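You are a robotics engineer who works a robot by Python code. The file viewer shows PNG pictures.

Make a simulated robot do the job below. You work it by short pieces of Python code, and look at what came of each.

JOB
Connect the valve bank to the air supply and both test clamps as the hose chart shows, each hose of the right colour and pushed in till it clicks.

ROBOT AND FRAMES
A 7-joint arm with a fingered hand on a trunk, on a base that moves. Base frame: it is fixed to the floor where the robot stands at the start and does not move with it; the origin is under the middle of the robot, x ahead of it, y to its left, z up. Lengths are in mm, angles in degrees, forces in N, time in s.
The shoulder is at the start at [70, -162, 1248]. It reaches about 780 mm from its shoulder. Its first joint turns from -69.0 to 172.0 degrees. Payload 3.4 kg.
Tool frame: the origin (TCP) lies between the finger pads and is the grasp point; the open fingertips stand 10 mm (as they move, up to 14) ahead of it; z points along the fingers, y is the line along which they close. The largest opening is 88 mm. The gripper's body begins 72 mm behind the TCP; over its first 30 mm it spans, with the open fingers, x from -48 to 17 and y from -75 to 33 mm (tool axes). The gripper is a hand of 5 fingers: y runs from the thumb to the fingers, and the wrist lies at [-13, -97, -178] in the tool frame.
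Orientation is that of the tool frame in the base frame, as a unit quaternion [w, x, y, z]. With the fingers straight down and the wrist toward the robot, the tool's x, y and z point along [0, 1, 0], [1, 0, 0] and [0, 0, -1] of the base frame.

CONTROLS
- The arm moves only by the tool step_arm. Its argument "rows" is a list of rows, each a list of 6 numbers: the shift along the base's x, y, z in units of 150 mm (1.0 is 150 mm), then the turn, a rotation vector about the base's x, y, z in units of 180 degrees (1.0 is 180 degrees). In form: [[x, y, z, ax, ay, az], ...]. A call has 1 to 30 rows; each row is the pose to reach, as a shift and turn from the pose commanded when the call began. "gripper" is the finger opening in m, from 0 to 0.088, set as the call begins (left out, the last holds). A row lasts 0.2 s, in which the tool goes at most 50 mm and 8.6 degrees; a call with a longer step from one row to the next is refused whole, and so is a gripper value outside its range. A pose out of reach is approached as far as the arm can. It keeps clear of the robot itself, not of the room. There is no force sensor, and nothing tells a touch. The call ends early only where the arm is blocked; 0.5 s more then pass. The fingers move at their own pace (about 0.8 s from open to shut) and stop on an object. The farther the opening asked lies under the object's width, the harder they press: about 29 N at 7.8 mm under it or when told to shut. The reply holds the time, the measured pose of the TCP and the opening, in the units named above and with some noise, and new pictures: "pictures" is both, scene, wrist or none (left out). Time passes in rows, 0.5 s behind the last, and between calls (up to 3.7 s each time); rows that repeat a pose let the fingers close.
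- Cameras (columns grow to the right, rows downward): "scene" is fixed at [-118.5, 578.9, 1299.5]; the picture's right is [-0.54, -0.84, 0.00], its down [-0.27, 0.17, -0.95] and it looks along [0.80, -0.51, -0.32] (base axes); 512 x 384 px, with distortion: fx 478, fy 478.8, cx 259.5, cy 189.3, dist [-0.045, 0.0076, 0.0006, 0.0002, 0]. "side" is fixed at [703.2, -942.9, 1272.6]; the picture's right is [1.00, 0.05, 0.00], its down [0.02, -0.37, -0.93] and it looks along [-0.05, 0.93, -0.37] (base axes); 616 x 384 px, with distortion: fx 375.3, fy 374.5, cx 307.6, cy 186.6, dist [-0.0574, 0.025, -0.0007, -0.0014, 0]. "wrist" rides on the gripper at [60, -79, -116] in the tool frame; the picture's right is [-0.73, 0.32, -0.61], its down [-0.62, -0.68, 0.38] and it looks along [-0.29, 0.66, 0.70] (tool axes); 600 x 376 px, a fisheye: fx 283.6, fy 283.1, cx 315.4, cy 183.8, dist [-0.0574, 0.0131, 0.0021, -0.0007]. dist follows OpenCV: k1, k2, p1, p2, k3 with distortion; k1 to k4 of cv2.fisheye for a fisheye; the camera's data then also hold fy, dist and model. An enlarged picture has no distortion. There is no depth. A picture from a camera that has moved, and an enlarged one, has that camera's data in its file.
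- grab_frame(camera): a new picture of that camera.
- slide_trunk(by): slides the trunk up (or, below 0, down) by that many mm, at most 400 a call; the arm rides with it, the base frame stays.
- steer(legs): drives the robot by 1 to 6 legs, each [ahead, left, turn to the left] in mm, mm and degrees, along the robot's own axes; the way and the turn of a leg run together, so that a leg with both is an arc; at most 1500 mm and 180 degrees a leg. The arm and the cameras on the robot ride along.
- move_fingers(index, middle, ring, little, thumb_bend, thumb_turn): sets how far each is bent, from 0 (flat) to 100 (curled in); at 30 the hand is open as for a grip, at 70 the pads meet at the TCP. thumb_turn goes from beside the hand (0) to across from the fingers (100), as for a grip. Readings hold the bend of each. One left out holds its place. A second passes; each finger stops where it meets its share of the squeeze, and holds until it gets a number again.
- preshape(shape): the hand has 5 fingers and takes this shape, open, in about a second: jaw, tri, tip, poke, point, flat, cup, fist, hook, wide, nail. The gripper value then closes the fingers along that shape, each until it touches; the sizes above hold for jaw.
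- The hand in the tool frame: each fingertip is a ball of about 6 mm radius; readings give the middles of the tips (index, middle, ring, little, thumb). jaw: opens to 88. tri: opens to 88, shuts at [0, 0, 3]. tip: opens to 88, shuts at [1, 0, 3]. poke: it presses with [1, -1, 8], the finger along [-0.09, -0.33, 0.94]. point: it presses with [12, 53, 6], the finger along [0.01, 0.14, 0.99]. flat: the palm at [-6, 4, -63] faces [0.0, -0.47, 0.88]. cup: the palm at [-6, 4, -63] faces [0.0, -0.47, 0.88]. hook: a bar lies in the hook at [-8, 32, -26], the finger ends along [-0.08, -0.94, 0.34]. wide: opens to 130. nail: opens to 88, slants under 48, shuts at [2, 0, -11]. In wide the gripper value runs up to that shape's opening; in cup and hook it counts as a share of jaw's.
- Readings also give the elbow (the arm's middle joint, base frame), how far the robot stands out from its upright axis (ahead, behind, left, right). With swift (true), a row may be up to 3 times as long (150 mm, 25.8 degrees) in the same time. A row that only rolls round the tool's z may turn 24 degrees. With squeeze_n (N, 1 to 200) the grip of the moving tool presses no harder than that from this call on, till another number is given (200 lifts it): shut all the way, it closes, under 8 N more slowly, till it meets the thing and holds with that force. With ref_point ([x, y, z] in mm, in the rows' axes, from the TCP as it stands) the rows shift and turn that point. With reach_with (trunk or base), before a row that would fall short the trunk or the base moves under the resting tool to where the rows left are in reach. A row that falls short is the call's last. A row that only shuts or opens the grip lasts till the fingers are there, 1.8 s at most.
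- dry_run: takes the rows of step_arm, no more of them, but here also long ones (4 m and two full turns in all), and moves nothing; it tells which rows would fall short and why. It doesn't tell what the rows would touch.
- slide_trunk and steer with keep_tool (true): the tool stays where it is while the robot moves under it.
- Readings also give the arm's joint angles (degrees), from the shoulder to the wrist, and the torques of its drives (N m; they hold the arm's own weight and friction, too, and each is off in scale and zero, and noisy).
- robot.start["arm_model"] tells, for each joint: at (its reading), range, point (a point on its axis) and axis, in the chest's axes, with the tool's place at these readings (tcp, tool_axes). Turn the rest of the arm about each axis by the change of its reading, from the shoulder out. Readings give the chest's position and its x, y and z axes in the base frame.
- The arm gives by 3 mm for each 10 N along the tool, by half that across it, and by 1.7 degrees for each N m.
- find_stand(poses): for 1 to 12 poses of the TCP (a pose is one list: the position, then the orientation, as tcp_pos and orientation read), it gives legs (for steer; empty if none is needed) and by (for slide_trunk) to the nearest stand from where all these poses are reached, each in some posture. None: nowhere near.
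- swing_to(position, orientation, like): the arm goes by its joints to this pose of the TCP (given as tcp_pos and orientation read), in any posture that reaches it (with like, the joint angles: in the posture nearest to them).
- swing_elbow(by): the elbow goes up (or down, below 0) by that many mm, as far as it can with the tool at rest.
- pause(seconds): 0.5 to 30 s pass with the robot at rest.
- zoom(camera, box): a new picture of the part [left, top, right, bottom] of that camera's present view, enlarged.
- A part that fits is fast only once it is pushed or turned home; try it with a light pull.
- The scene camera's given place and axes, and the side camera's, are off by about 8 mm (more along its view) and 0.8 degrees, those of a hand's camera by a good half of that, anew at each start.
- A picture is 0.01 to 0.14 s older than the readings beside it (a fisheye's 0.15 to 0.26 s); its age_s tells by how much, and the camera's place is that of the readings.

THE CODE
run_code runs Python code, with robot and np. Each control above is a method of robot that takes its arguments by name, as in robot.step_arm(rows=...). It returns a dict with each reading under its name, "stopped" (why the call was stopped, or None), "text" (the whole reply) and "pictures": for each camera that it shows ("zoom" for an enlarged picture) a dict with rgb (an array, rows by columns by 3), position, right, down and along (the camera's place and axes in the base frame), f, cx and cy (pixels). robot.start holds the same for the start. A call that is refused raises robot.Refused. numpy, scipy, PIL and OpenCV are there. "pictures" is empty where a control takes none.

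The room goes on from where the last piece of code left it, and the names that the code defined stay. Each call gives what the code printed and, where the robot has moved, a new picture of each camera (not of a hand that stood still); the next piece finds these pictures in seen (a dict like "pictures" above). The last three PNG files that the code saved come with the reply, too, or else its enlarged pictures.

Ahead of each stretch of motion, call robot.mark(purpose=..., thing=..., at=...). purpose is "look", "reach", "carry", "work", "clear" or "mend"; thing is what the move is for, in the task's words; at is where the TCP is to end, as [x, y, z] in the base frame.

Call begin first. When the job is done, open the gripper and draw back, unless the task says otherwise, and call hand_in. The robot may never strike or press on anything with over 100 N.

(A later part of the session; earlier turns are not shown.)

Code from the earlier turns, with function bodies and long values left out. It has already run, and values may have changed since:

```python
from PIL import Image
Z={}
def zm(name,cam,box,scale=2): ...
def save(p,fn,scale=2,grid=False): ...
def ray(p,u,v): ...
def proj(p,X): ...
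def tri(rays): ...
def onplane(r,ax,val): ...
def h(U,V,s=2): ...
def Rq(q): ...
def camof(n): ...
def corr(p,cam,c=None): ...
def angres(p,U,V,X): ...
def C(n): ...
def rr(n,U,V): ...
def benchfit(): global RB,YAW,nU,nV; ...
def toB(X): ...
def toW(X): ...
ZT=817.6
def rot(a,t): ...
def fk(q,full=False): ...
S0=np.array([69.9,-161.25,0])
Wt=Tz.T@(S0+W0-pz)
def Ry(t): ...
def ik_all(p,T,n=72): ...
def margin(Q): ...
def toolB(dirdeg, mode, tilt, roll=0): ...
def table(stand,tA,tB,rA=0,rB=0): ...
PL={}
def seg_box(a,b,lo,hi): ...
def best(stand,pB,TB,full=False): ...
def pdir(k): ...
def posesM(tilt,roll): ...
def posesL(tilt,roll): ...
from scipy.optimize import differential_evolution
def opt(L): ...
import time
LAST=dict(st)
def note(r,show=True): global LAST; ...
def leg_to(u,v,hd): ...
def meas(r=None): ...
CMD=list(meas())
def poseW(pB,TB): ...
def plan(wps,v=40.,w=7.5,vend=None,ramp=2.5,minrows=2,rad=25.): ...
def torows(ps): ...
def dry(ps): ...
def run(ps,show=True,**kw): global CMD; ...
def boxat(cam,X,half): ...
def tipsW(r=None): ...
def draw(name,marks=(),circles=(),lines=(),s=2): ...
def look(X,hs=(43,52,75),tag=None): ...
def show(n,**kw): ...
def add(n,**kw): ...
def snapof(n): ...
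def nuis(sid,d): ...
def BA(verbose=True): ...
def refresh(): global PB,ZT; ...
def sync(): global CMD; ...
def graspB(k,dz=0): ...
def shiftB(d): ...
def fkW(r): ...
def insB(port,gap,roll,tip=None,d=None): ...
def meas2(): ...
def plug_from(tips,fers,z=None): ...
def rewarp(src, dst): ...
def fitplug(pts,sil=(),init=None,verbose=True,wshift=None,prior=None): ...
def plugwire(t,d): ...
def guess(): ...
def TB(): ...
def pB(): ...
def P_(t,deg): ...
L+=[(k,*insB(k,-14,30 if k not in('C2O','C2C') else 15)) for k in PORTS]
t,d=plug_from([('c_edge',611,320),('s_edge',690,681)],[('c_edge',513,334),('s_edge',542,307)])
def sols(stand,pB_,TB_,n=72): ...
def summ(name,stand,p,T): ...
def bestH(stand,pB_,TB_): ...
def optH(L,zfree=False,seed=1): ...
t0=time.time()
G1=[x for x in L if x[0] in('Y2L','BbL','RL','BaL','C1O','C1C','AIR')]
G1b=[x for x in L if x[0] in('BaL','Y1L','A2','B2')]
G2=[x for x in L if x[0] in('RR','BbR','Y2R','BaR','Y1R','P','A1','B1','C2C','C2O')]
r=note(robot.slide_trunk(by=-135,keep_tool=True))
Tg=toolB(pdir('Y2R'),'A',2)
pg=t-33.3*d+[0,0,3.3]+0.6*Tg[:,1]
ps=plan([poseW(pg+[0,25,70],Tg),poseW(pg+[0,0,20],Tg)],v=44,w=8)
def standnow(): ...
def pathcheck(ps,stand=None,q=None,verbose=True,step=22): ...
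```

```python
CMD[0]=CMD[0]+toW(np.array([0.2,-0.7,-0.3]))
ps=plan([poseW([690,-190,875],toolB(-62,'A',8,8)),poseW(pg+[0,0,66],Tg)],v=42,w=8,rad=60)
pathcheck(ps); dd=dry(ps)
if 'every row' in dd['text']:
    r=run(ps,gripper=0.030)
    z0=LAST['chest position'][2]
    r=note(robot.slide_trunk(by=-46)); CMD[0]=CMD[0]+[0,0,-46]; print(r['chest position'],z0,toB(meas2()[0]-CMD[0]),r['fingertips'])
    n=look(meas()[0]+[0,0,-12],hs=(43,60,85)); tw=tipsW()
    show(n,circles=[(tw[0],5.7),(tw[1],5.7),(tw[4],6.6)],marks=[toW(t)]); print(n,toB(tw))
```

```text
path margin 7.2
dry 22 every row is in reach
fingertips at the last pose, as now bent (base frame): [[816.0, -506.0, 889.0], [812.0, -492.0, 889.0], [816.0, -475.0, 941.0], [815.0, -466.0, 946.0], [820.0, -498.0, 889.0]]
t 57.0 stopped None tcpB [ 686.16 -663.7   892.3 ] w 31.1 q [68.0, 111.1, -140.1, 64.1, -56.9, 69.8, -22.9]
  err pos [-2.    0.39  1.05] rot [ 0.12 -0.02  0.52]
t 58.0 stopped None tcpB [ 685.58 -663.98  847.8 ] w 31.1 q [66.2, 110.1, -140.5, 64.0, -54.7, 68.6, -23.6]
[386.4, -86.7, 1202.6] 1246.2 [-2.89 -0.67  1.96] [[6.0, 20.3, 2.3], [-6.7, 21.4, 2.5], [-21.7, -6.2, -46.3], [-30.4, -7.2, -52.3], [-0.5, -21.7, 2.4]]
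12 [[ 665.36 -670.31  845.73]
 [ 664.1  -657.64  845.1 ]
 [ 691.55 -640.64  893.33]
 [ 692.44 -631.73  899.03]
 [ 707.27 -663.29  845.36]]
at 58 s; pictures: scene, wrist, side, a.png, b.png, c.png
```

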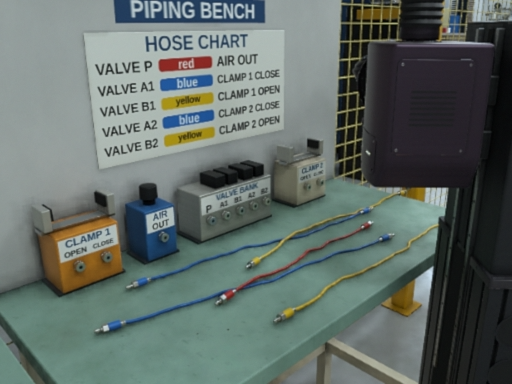

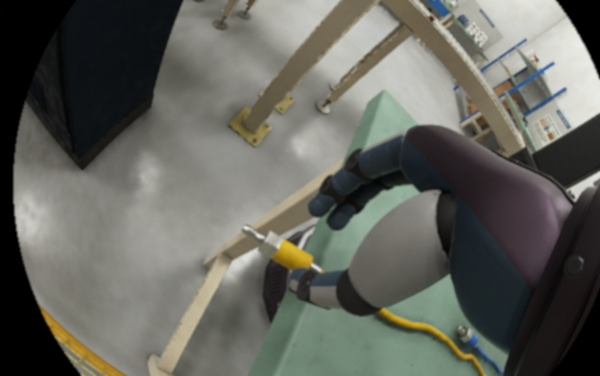

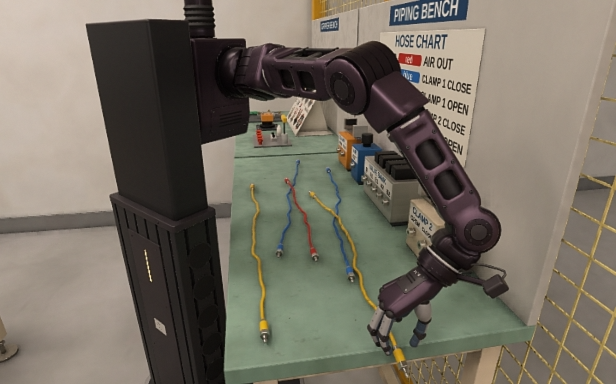

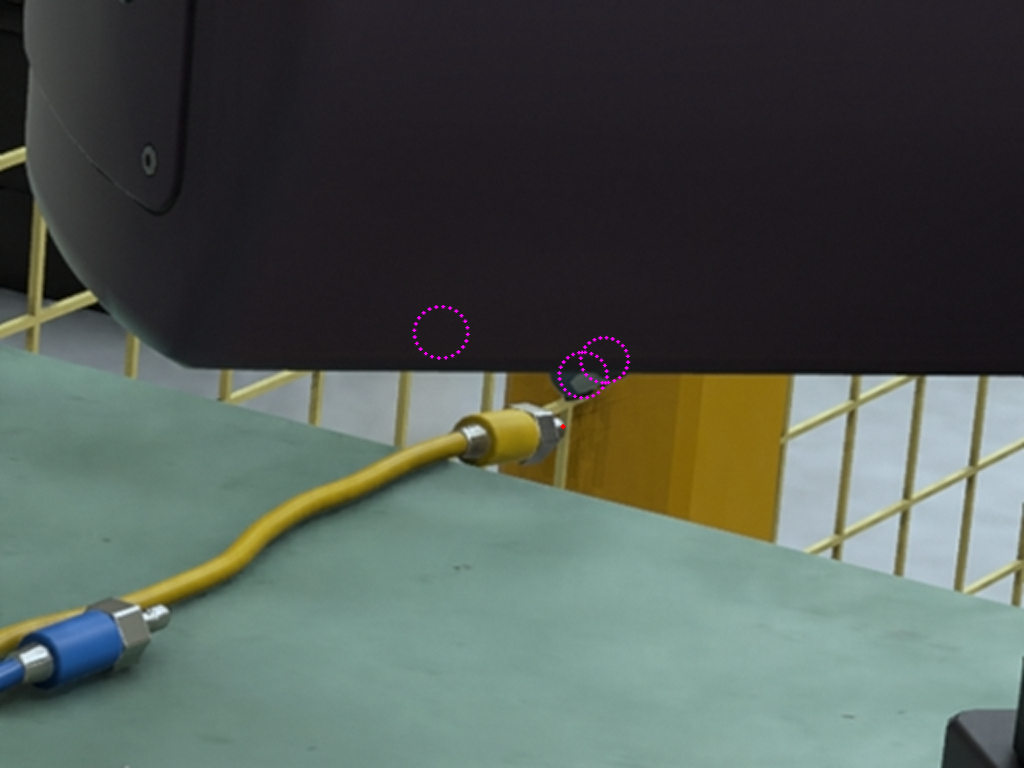

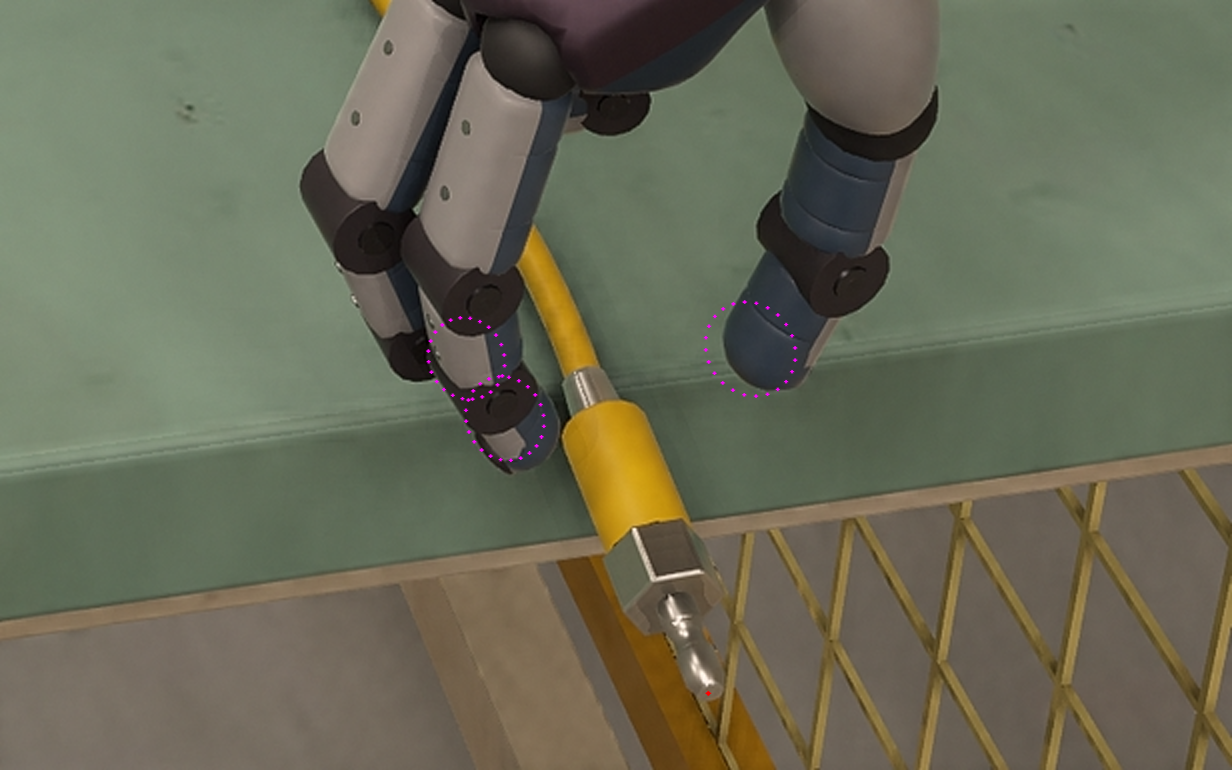

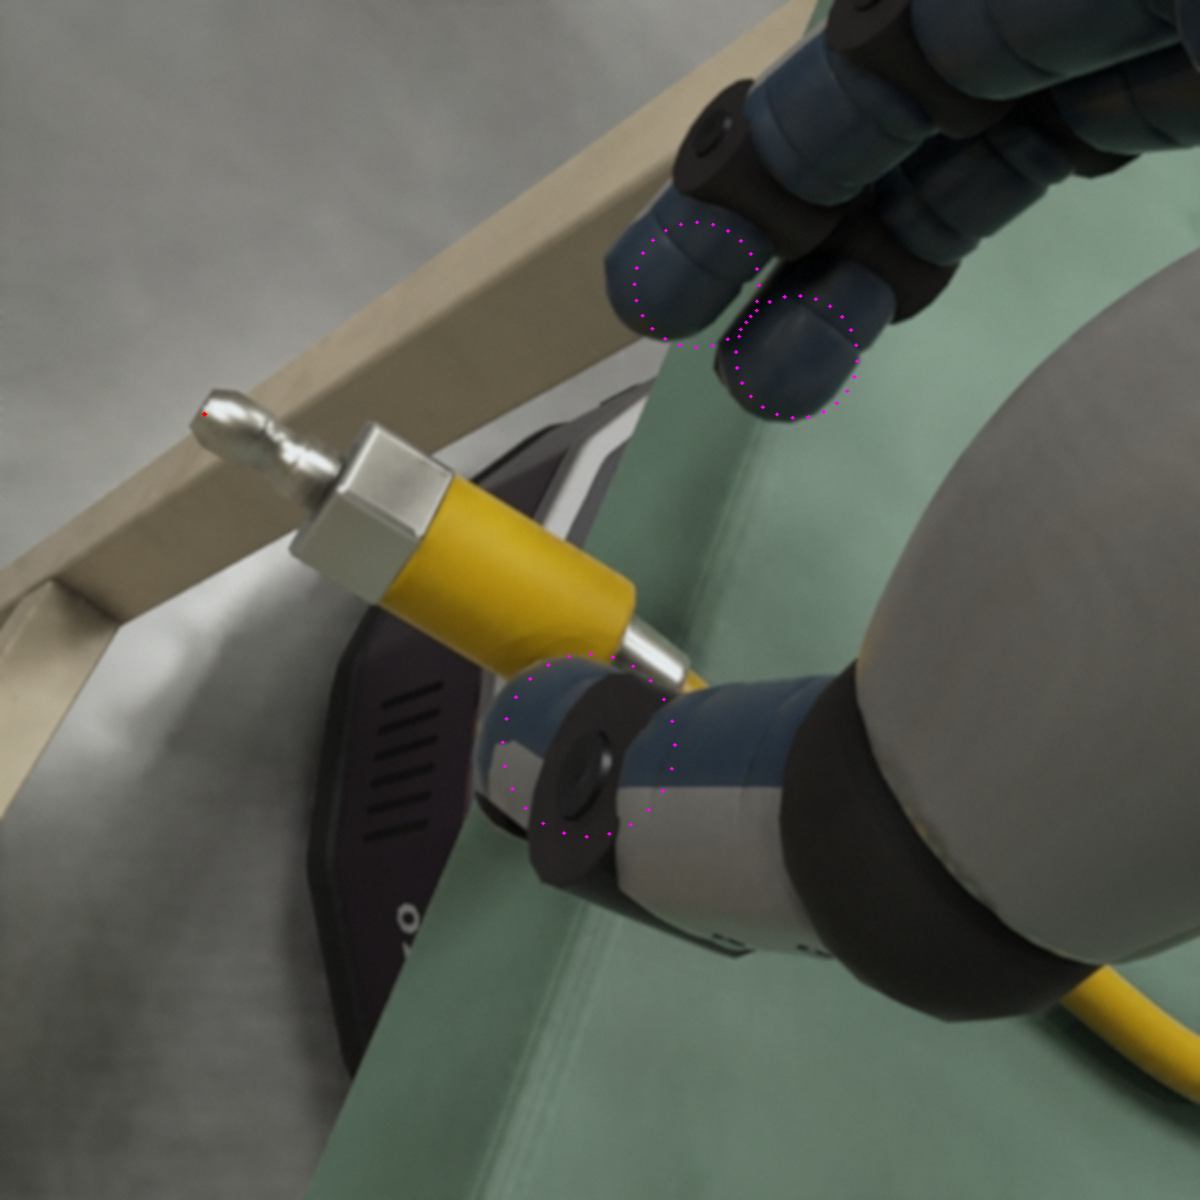

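```python
r=run([shiftB([0.6,0,-8]),shiftB([1.2,0,-17]),shiftB([1.2,0,-22.5])]); print(r['fingertips'])
r=run([shiftB([0,0,0])],gripper=0.0,squeeze_n=18); print(r['fingertips'],r['bend'])
n=look(meas()[0]+[0,0,-3],hs=(43,52,60))
r=run([shiftB([0,0,5]),shiftB([0,0,13]),shiftB([0,0,21])]); print(r['fingertips'],r['bend'])
n=look(meas()[0]+[0,0,-3],hs=(43,52,60))
Image.fromarray(np.concatenate([rewarp('w9',f'w{n}'),rewarp(f'w{n-1}',f'w{n}'),Z[f'w{n}']['rgb']],1)).save('a.png')
save(Z[f's{n}'],'b.png'); print(n)
```

```text
t 59.4 stopped None tcpB [ 687.9  -665.53  824.6 ] w 31.1 q [87.5, 115.4, -144.8, 60.3, -71.2, 77.0, -19.4]
  err pos [-1.46 -1.44  1.85] rot [0.05 0.07 0.51]
[[6.0, 20.3, 2.3], [-6.7, 21.4, 2.5], [-21.7, -6.2, -46.3], [-30.4, -7.2, -52.3], [-0.5, -21.7, 2.4]]
t 60.9 stopped None tcpB [ 688.51 -663.72  825.2 ] w 8.4 q [87.3, 115.3, -144.6, 60.6, -71.2, 76.9, -19.2]
  err pos [-0.85  0.37  2.45] rot [0.05 0.07 0.51]
[[7.5, 8.1, 2.3], [-7.6, 10.1, 3.0], [-21.1, -5.5, -47.0], [-30.5, -7.6, -53.6], [0.6, -12.3, 2.2]] [68.0, 67.0, 96.0, 97.0, 65.0, 100.0]
t 63.1 stopped None tcpB [ 687.56 -663.4   845.7 ] w 0.0 q [78.2, 115.0, -139.4, 63.7, -67.3, 75.5, -19.5]
  err pos [-1.8   0.69  1.95] rot [0.05 0.07 0.51]
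[[5.3, 2.8, 3.0], [-6.1, 2.1, 1.9], [-21.3, -4.5, -53.8], [-29.7, -7.0, -58.8], [0.4, -0.1, 1.5]] [70.0, 72.0, 100.0, 100.0, 73.0, 100.0]
14
at 63 s; pictures: scene, wrist, side, a.png, b.png
```

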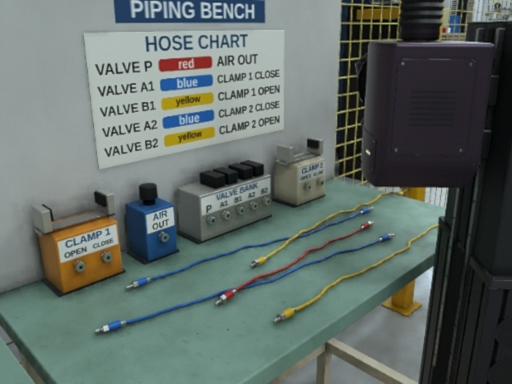

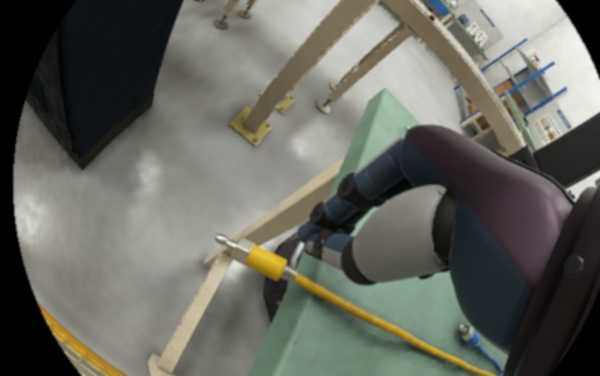

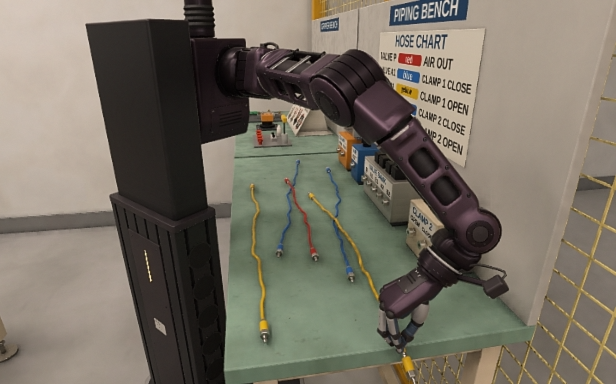

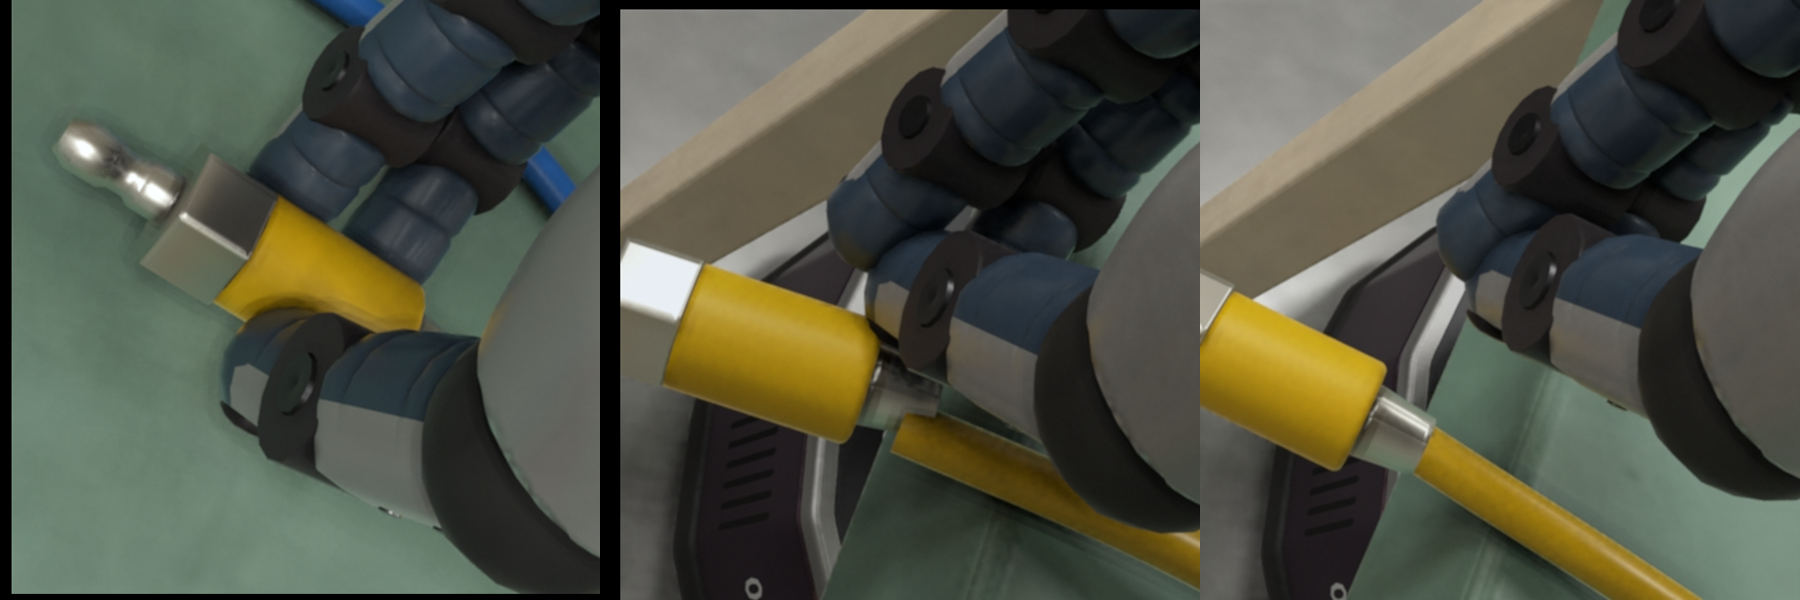

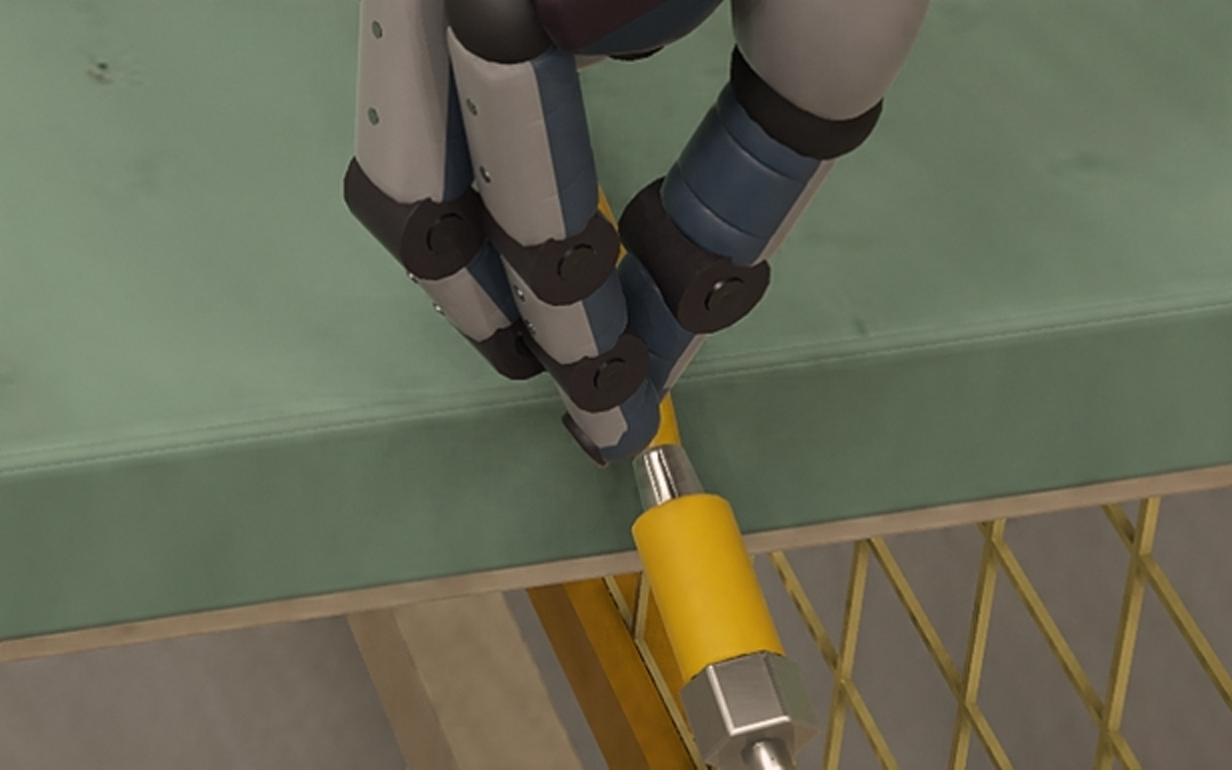

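```python
n=look(toW([700,-690,812]),hs=(50,52,85)); show(n); print(n, toB(meas2()[0]))
save(zm('s_all','side',[220,150,560,384]),'a.png')
```

```text
15 [ 687.11 -662.97  846.16]
at 63 s; pictures: b.png, c.png, a.png
```

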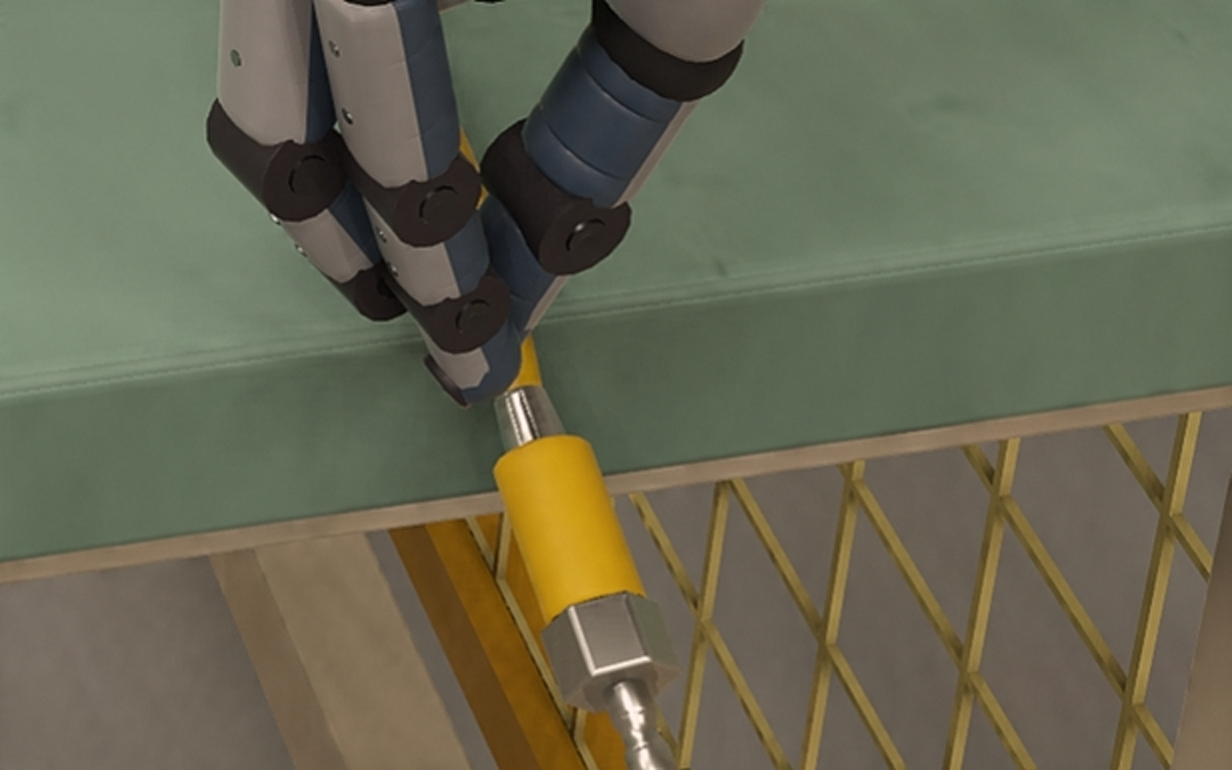

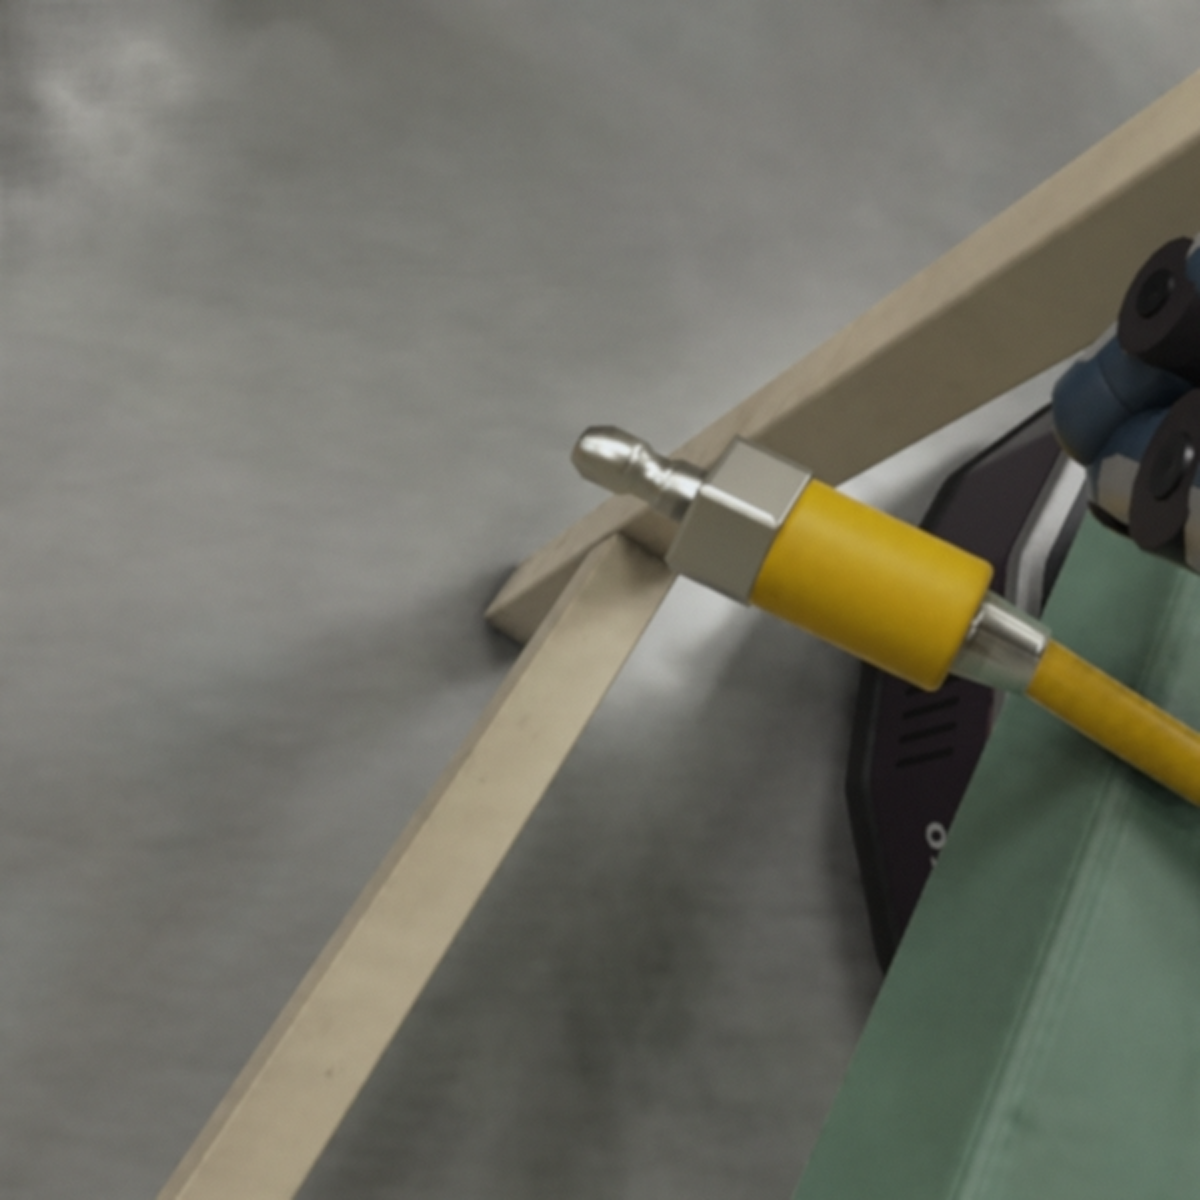

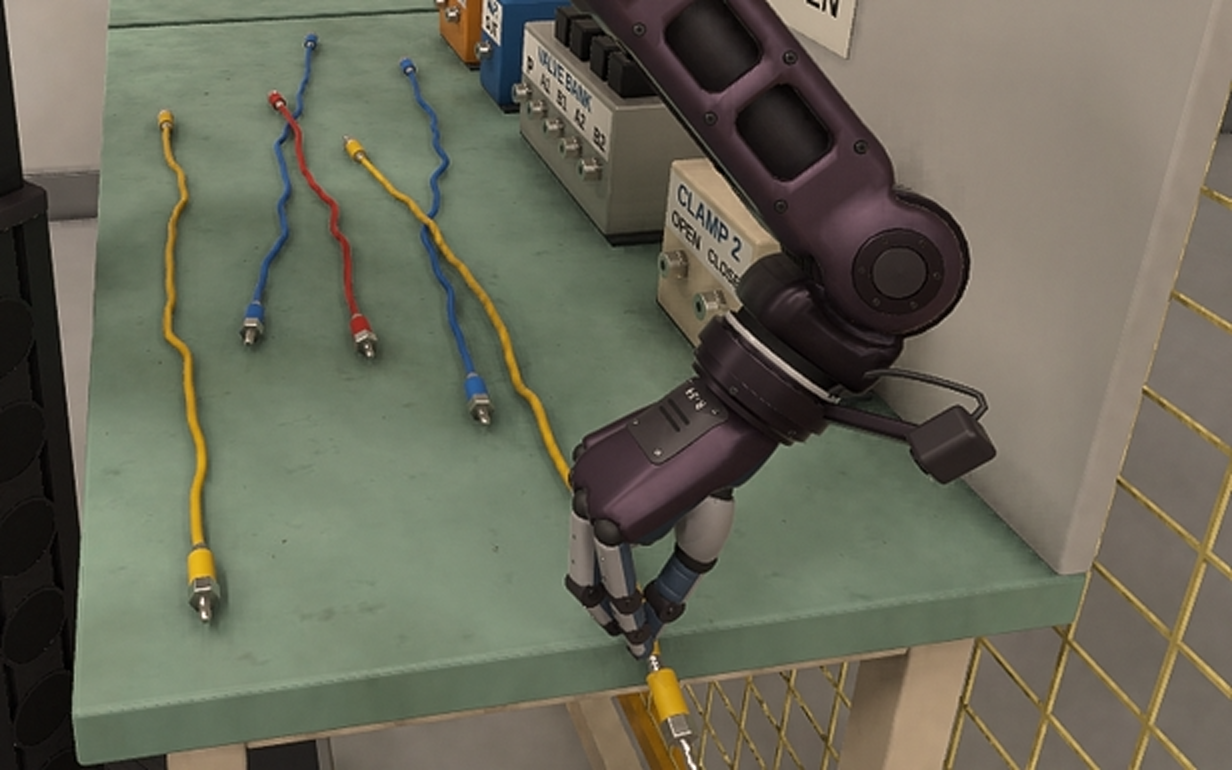

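```python
t,d,ws=fitplug([('w15',579,445,0),('w15',1040,667,52),('s15',521,392,52),('s15',622,688,14)],[('w15',820,483),('w15',985,560),('w15',755,604),('w15',925,686),('s15',497,475),('s15',541,615),('s15',600,455),('s15',641,585)],(np.array([690,-715,805.]),np.array([0,-.95,-.3])))
PL['Y2R']=(t,d)
for tl in (-12,-8,-4,0,4):
    Tg=toolB(pdir('Y2R'),'A',tl); pg=t-33*d+[0,0,0.3]+0.6*Tg[:,1]
    q_=plan([poseW(pg+[0,0,20],Tg),poseW(pg,Tg)],v=14,w=5,rad=8,ramp=1.5)
    s=standnow()
    print(tl,pg,len(q_),[round(bestH((s[0],s[1],s[2],z),pg,Tg)[0]) for z in (1202,1150,1100)],robot.dry_run(rows=torows(q_))['text'][:150].split('\n')[0])
```

```text
tip [ 700.41 -704.41  801.24] yaw,pitch [-90.13 -21.82] wshift [ 0.83 -1.64 -0.97] sd [0.56 0.88 1.1  0.4  0.89] maxres 2.0
-12 [ 699.88 -673.77  813.8 ] 6 [-42, -2, -1] would fall short: row 4, 5, 6 (row 4: joint 6 at its end (1 is at the shoulder); short by 3.0 mm and 1.0 degrees; the last pose is in reach with the t
-8 [ 699.88 -673.77  813.8 ] 5 [1, -4, 5] every row is in reach
-4 [ 699.88 -673.77  813.8 ] 5 [9, 11, 11] every row is in reach
0 [ 699.88 -673.77  813.8 ] 5 [16, 17, 16] every row is in reach
4 [ 699.88 -673.77  813.8 ] 5 [21, 22, 21] every row is in reach
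at 63 s; pictures: scene, wrist, side
```

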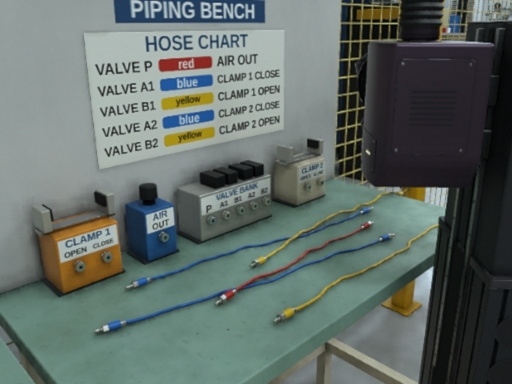

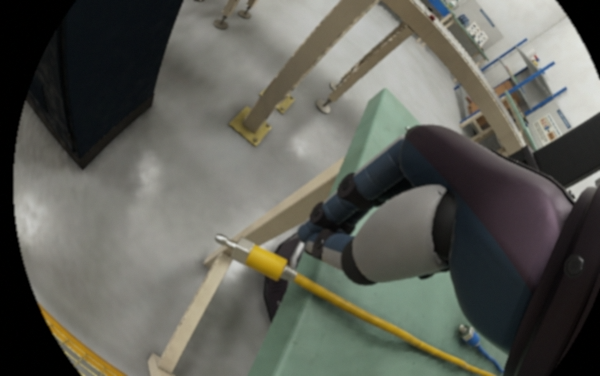

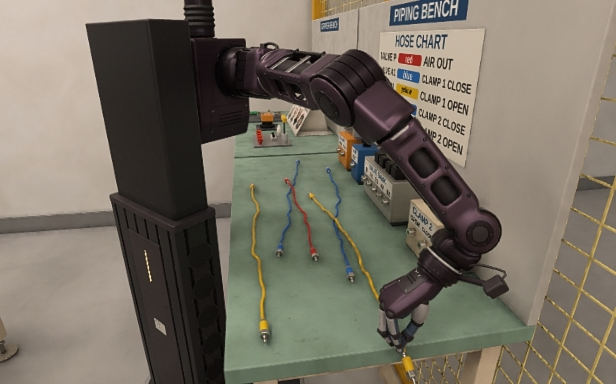

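```python
CMD[0]=CMD[0]+toW(np.array([-1.0,0.2,2.1]))
Tg=toolB(pdir('Y2R'),'A',-7); pg=t-32.3*d+[0,0,0.6]+0.6*Tg[:,1]
robot.mark(purpose='mend',thing='overhanging plug of the yellow hose, grip anew',at=[float(x) for x in toW(pg)])
ps=plan([poseW(pg+[0,0,24],Tg),poseW(pg,Tg)],v=11,w=4,rad=6,ramp=1.5)
r=run(ps,gripper=0.030); print(r['fingertips'])
n=look(meas()[0]+[0,0,-3],hs=(43,52,60)); tw=tipsW()
show(n,circles=[(tw[0],5.7),(tw[1],5.7),(tw[4],6.6)],marks=[toW(t)]); print(n,toB(tw))
```

```text
t 66.9 stopped None tcpB [ 699.64 -673.99  813.9 ] w 29.6 q [-24.0, 80.8, -92.1, 32.8, 1.0, 76.5, -56.1]
  err pos [-0.24  0.43  0.06] rot [-0.09 -0.18 -0.13]
[[7.0, 20.2, 3.2], [-6.4, 20.9, 4.0], [-20.6, -5.5, -47.8], [-30.3, -7.0, -51.4], [0.3, -20.9, 2.0]]
16 [[ 679.42 -680.46  809.82]
 [ 678.78 -667.06  810.63]
 [ 705.05 -659.32  863.85]
 [ 706.58 -650.13  868.59]
 [ 720.54 -674.15  811.94]]
at 67 s; pictures: scene, wrist, side, a.png, b.png, c.png
```

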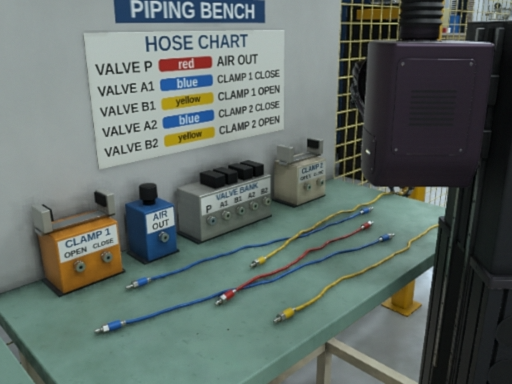

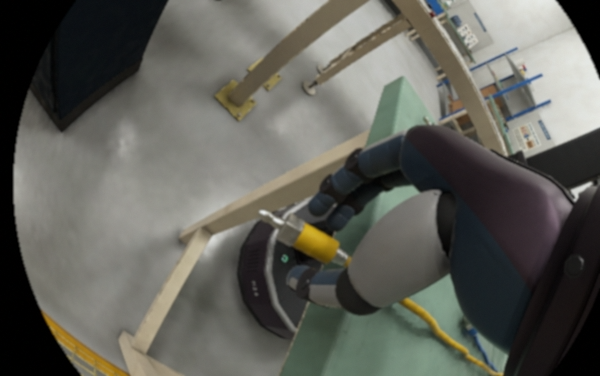

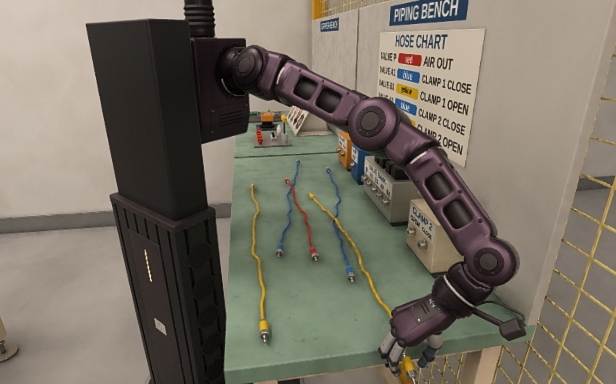

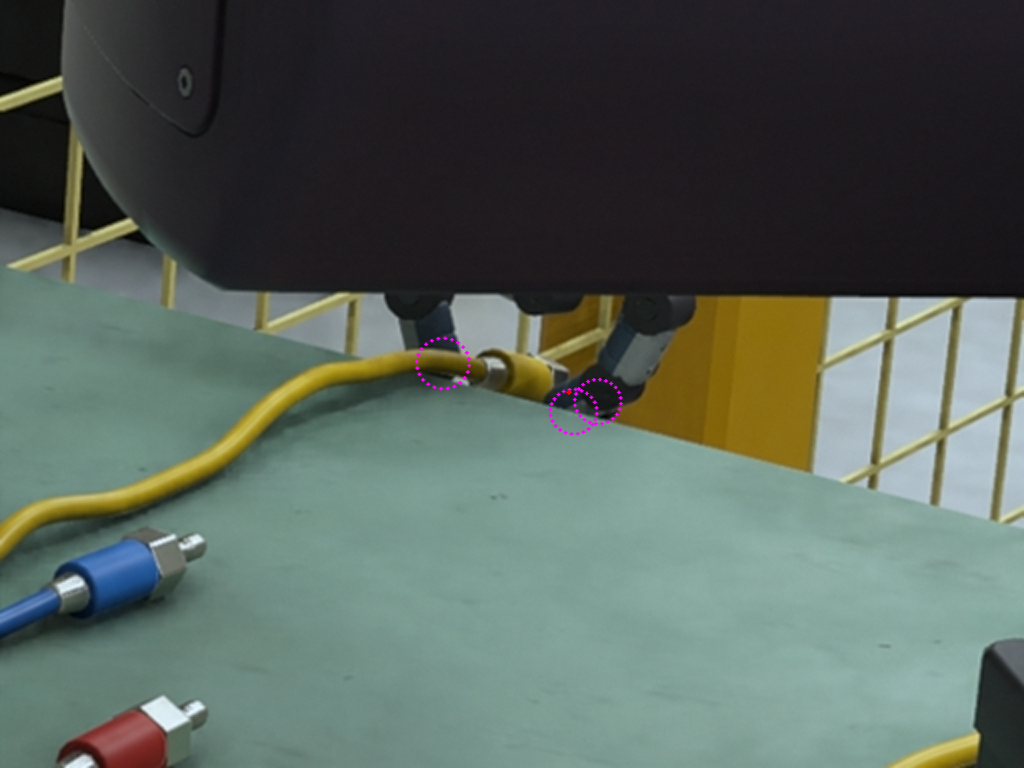

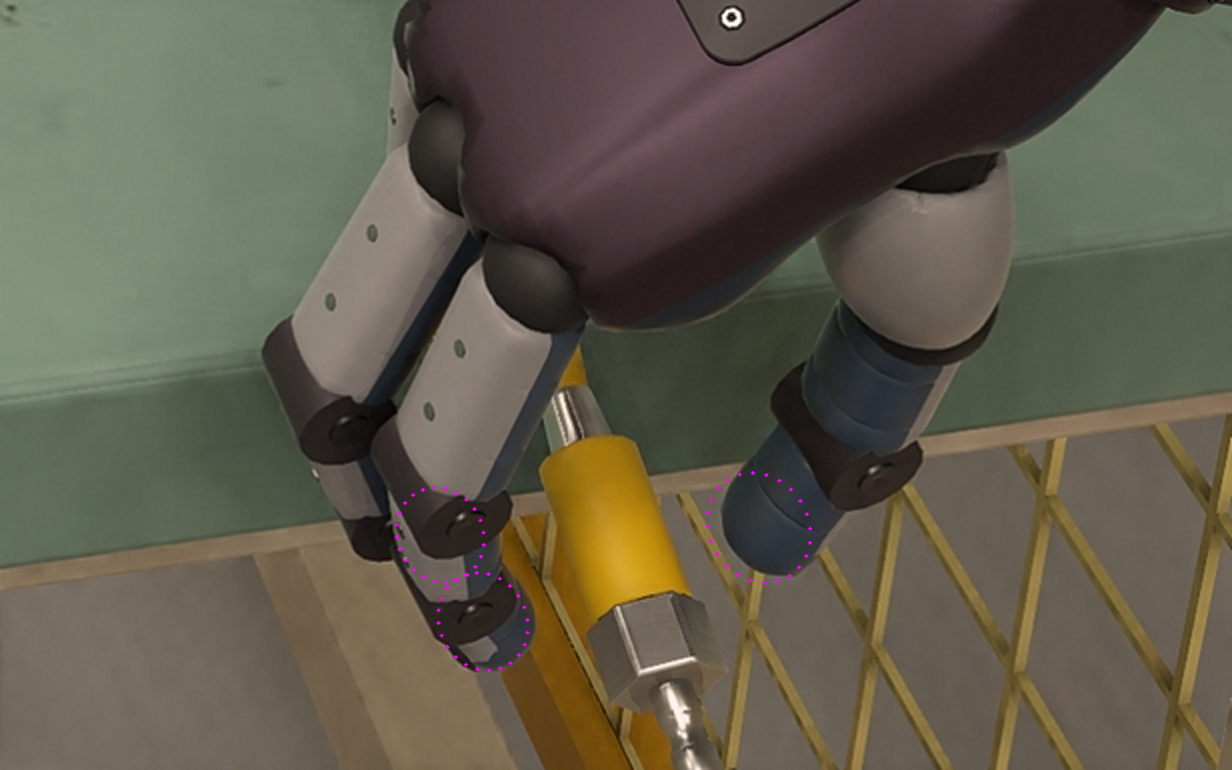

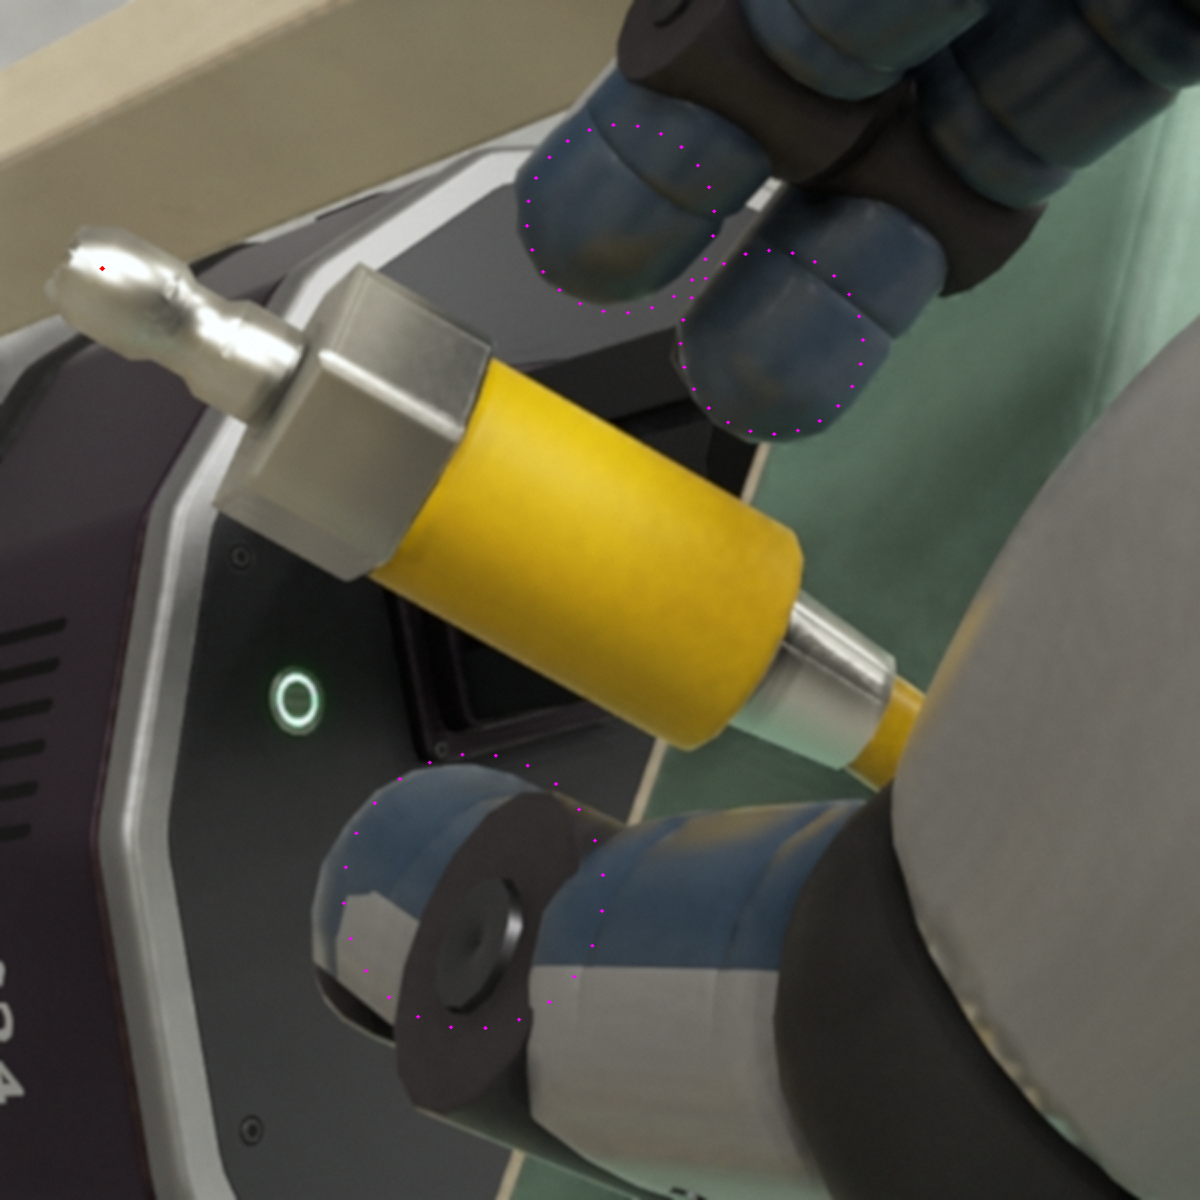

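```python
r=run([shiftB([0,0,0])],gripper=0.0,squeeze_n=8); print(r['fingertips'],r['bend'])
n=look(meas()[0]+[0,0,-3],hs=(43,52,60))
if r['width']>6:
    r=run([shiftB([0,1,5]),shiftB([0,3,13]),shiftB([0,6,22]),shiftB([0,9,30])]); print(r['fingertips'],r['bend'])
    n=look(meas()[0]+[0,0,-3],hs=(43,52,60))
Image.fromarray(np.concatenate([rewarp('w9',f'w{n}'),rewarp(f'w{n-1}',f'w{n}'),Z[f'w{n}']['rgb']],1)).save('a.png')
save(Z[f's{n}'],'b.png'); print(n)
```

```text
t 68.2 stopped None tcpB [ 699.56 -673.87  814.  ] w 9.3 q [-24.0, 80.9, -92.2, 32.9, 1.0, 76.4, -56.1]
  err pos [-0.32  0.54  0.16] rot [-0.16 -0.09 -0.13]
[[6.9, 7.5, 3.3], [-6.7, 8.5, 3.4], [-20.6, -5.5, -47.8], [-31.7, -7.4, -51.8], [0.4, -15.0, 1.4]] [68.0, 68.0, 95.0, 96.0, 63.0, 100.0]
t 69.7 stopped None tcpB [ 699.59 -665.07  843.7 ] w 8.0 q [-25.2, 90.2, -92.3, 47.8, 2.1, 70.8, -57.5]
  err pos [-0.29  0.35 -0.14] rot [-0.18 -0.25 -0.05]
[[8.0, 8.2, 3.2], [-6.7, 8.5, 3.4], [-21.2, -5.0, -54.0], [-31.7, -4.7, -59.7], [0.2, -13.2, 1.9]] [68.0, 68.0, 100.0, 100.0, 64.0, 100.0]
18
at 70 s; pictures: scene, wrist, side, a.png, b.png
```

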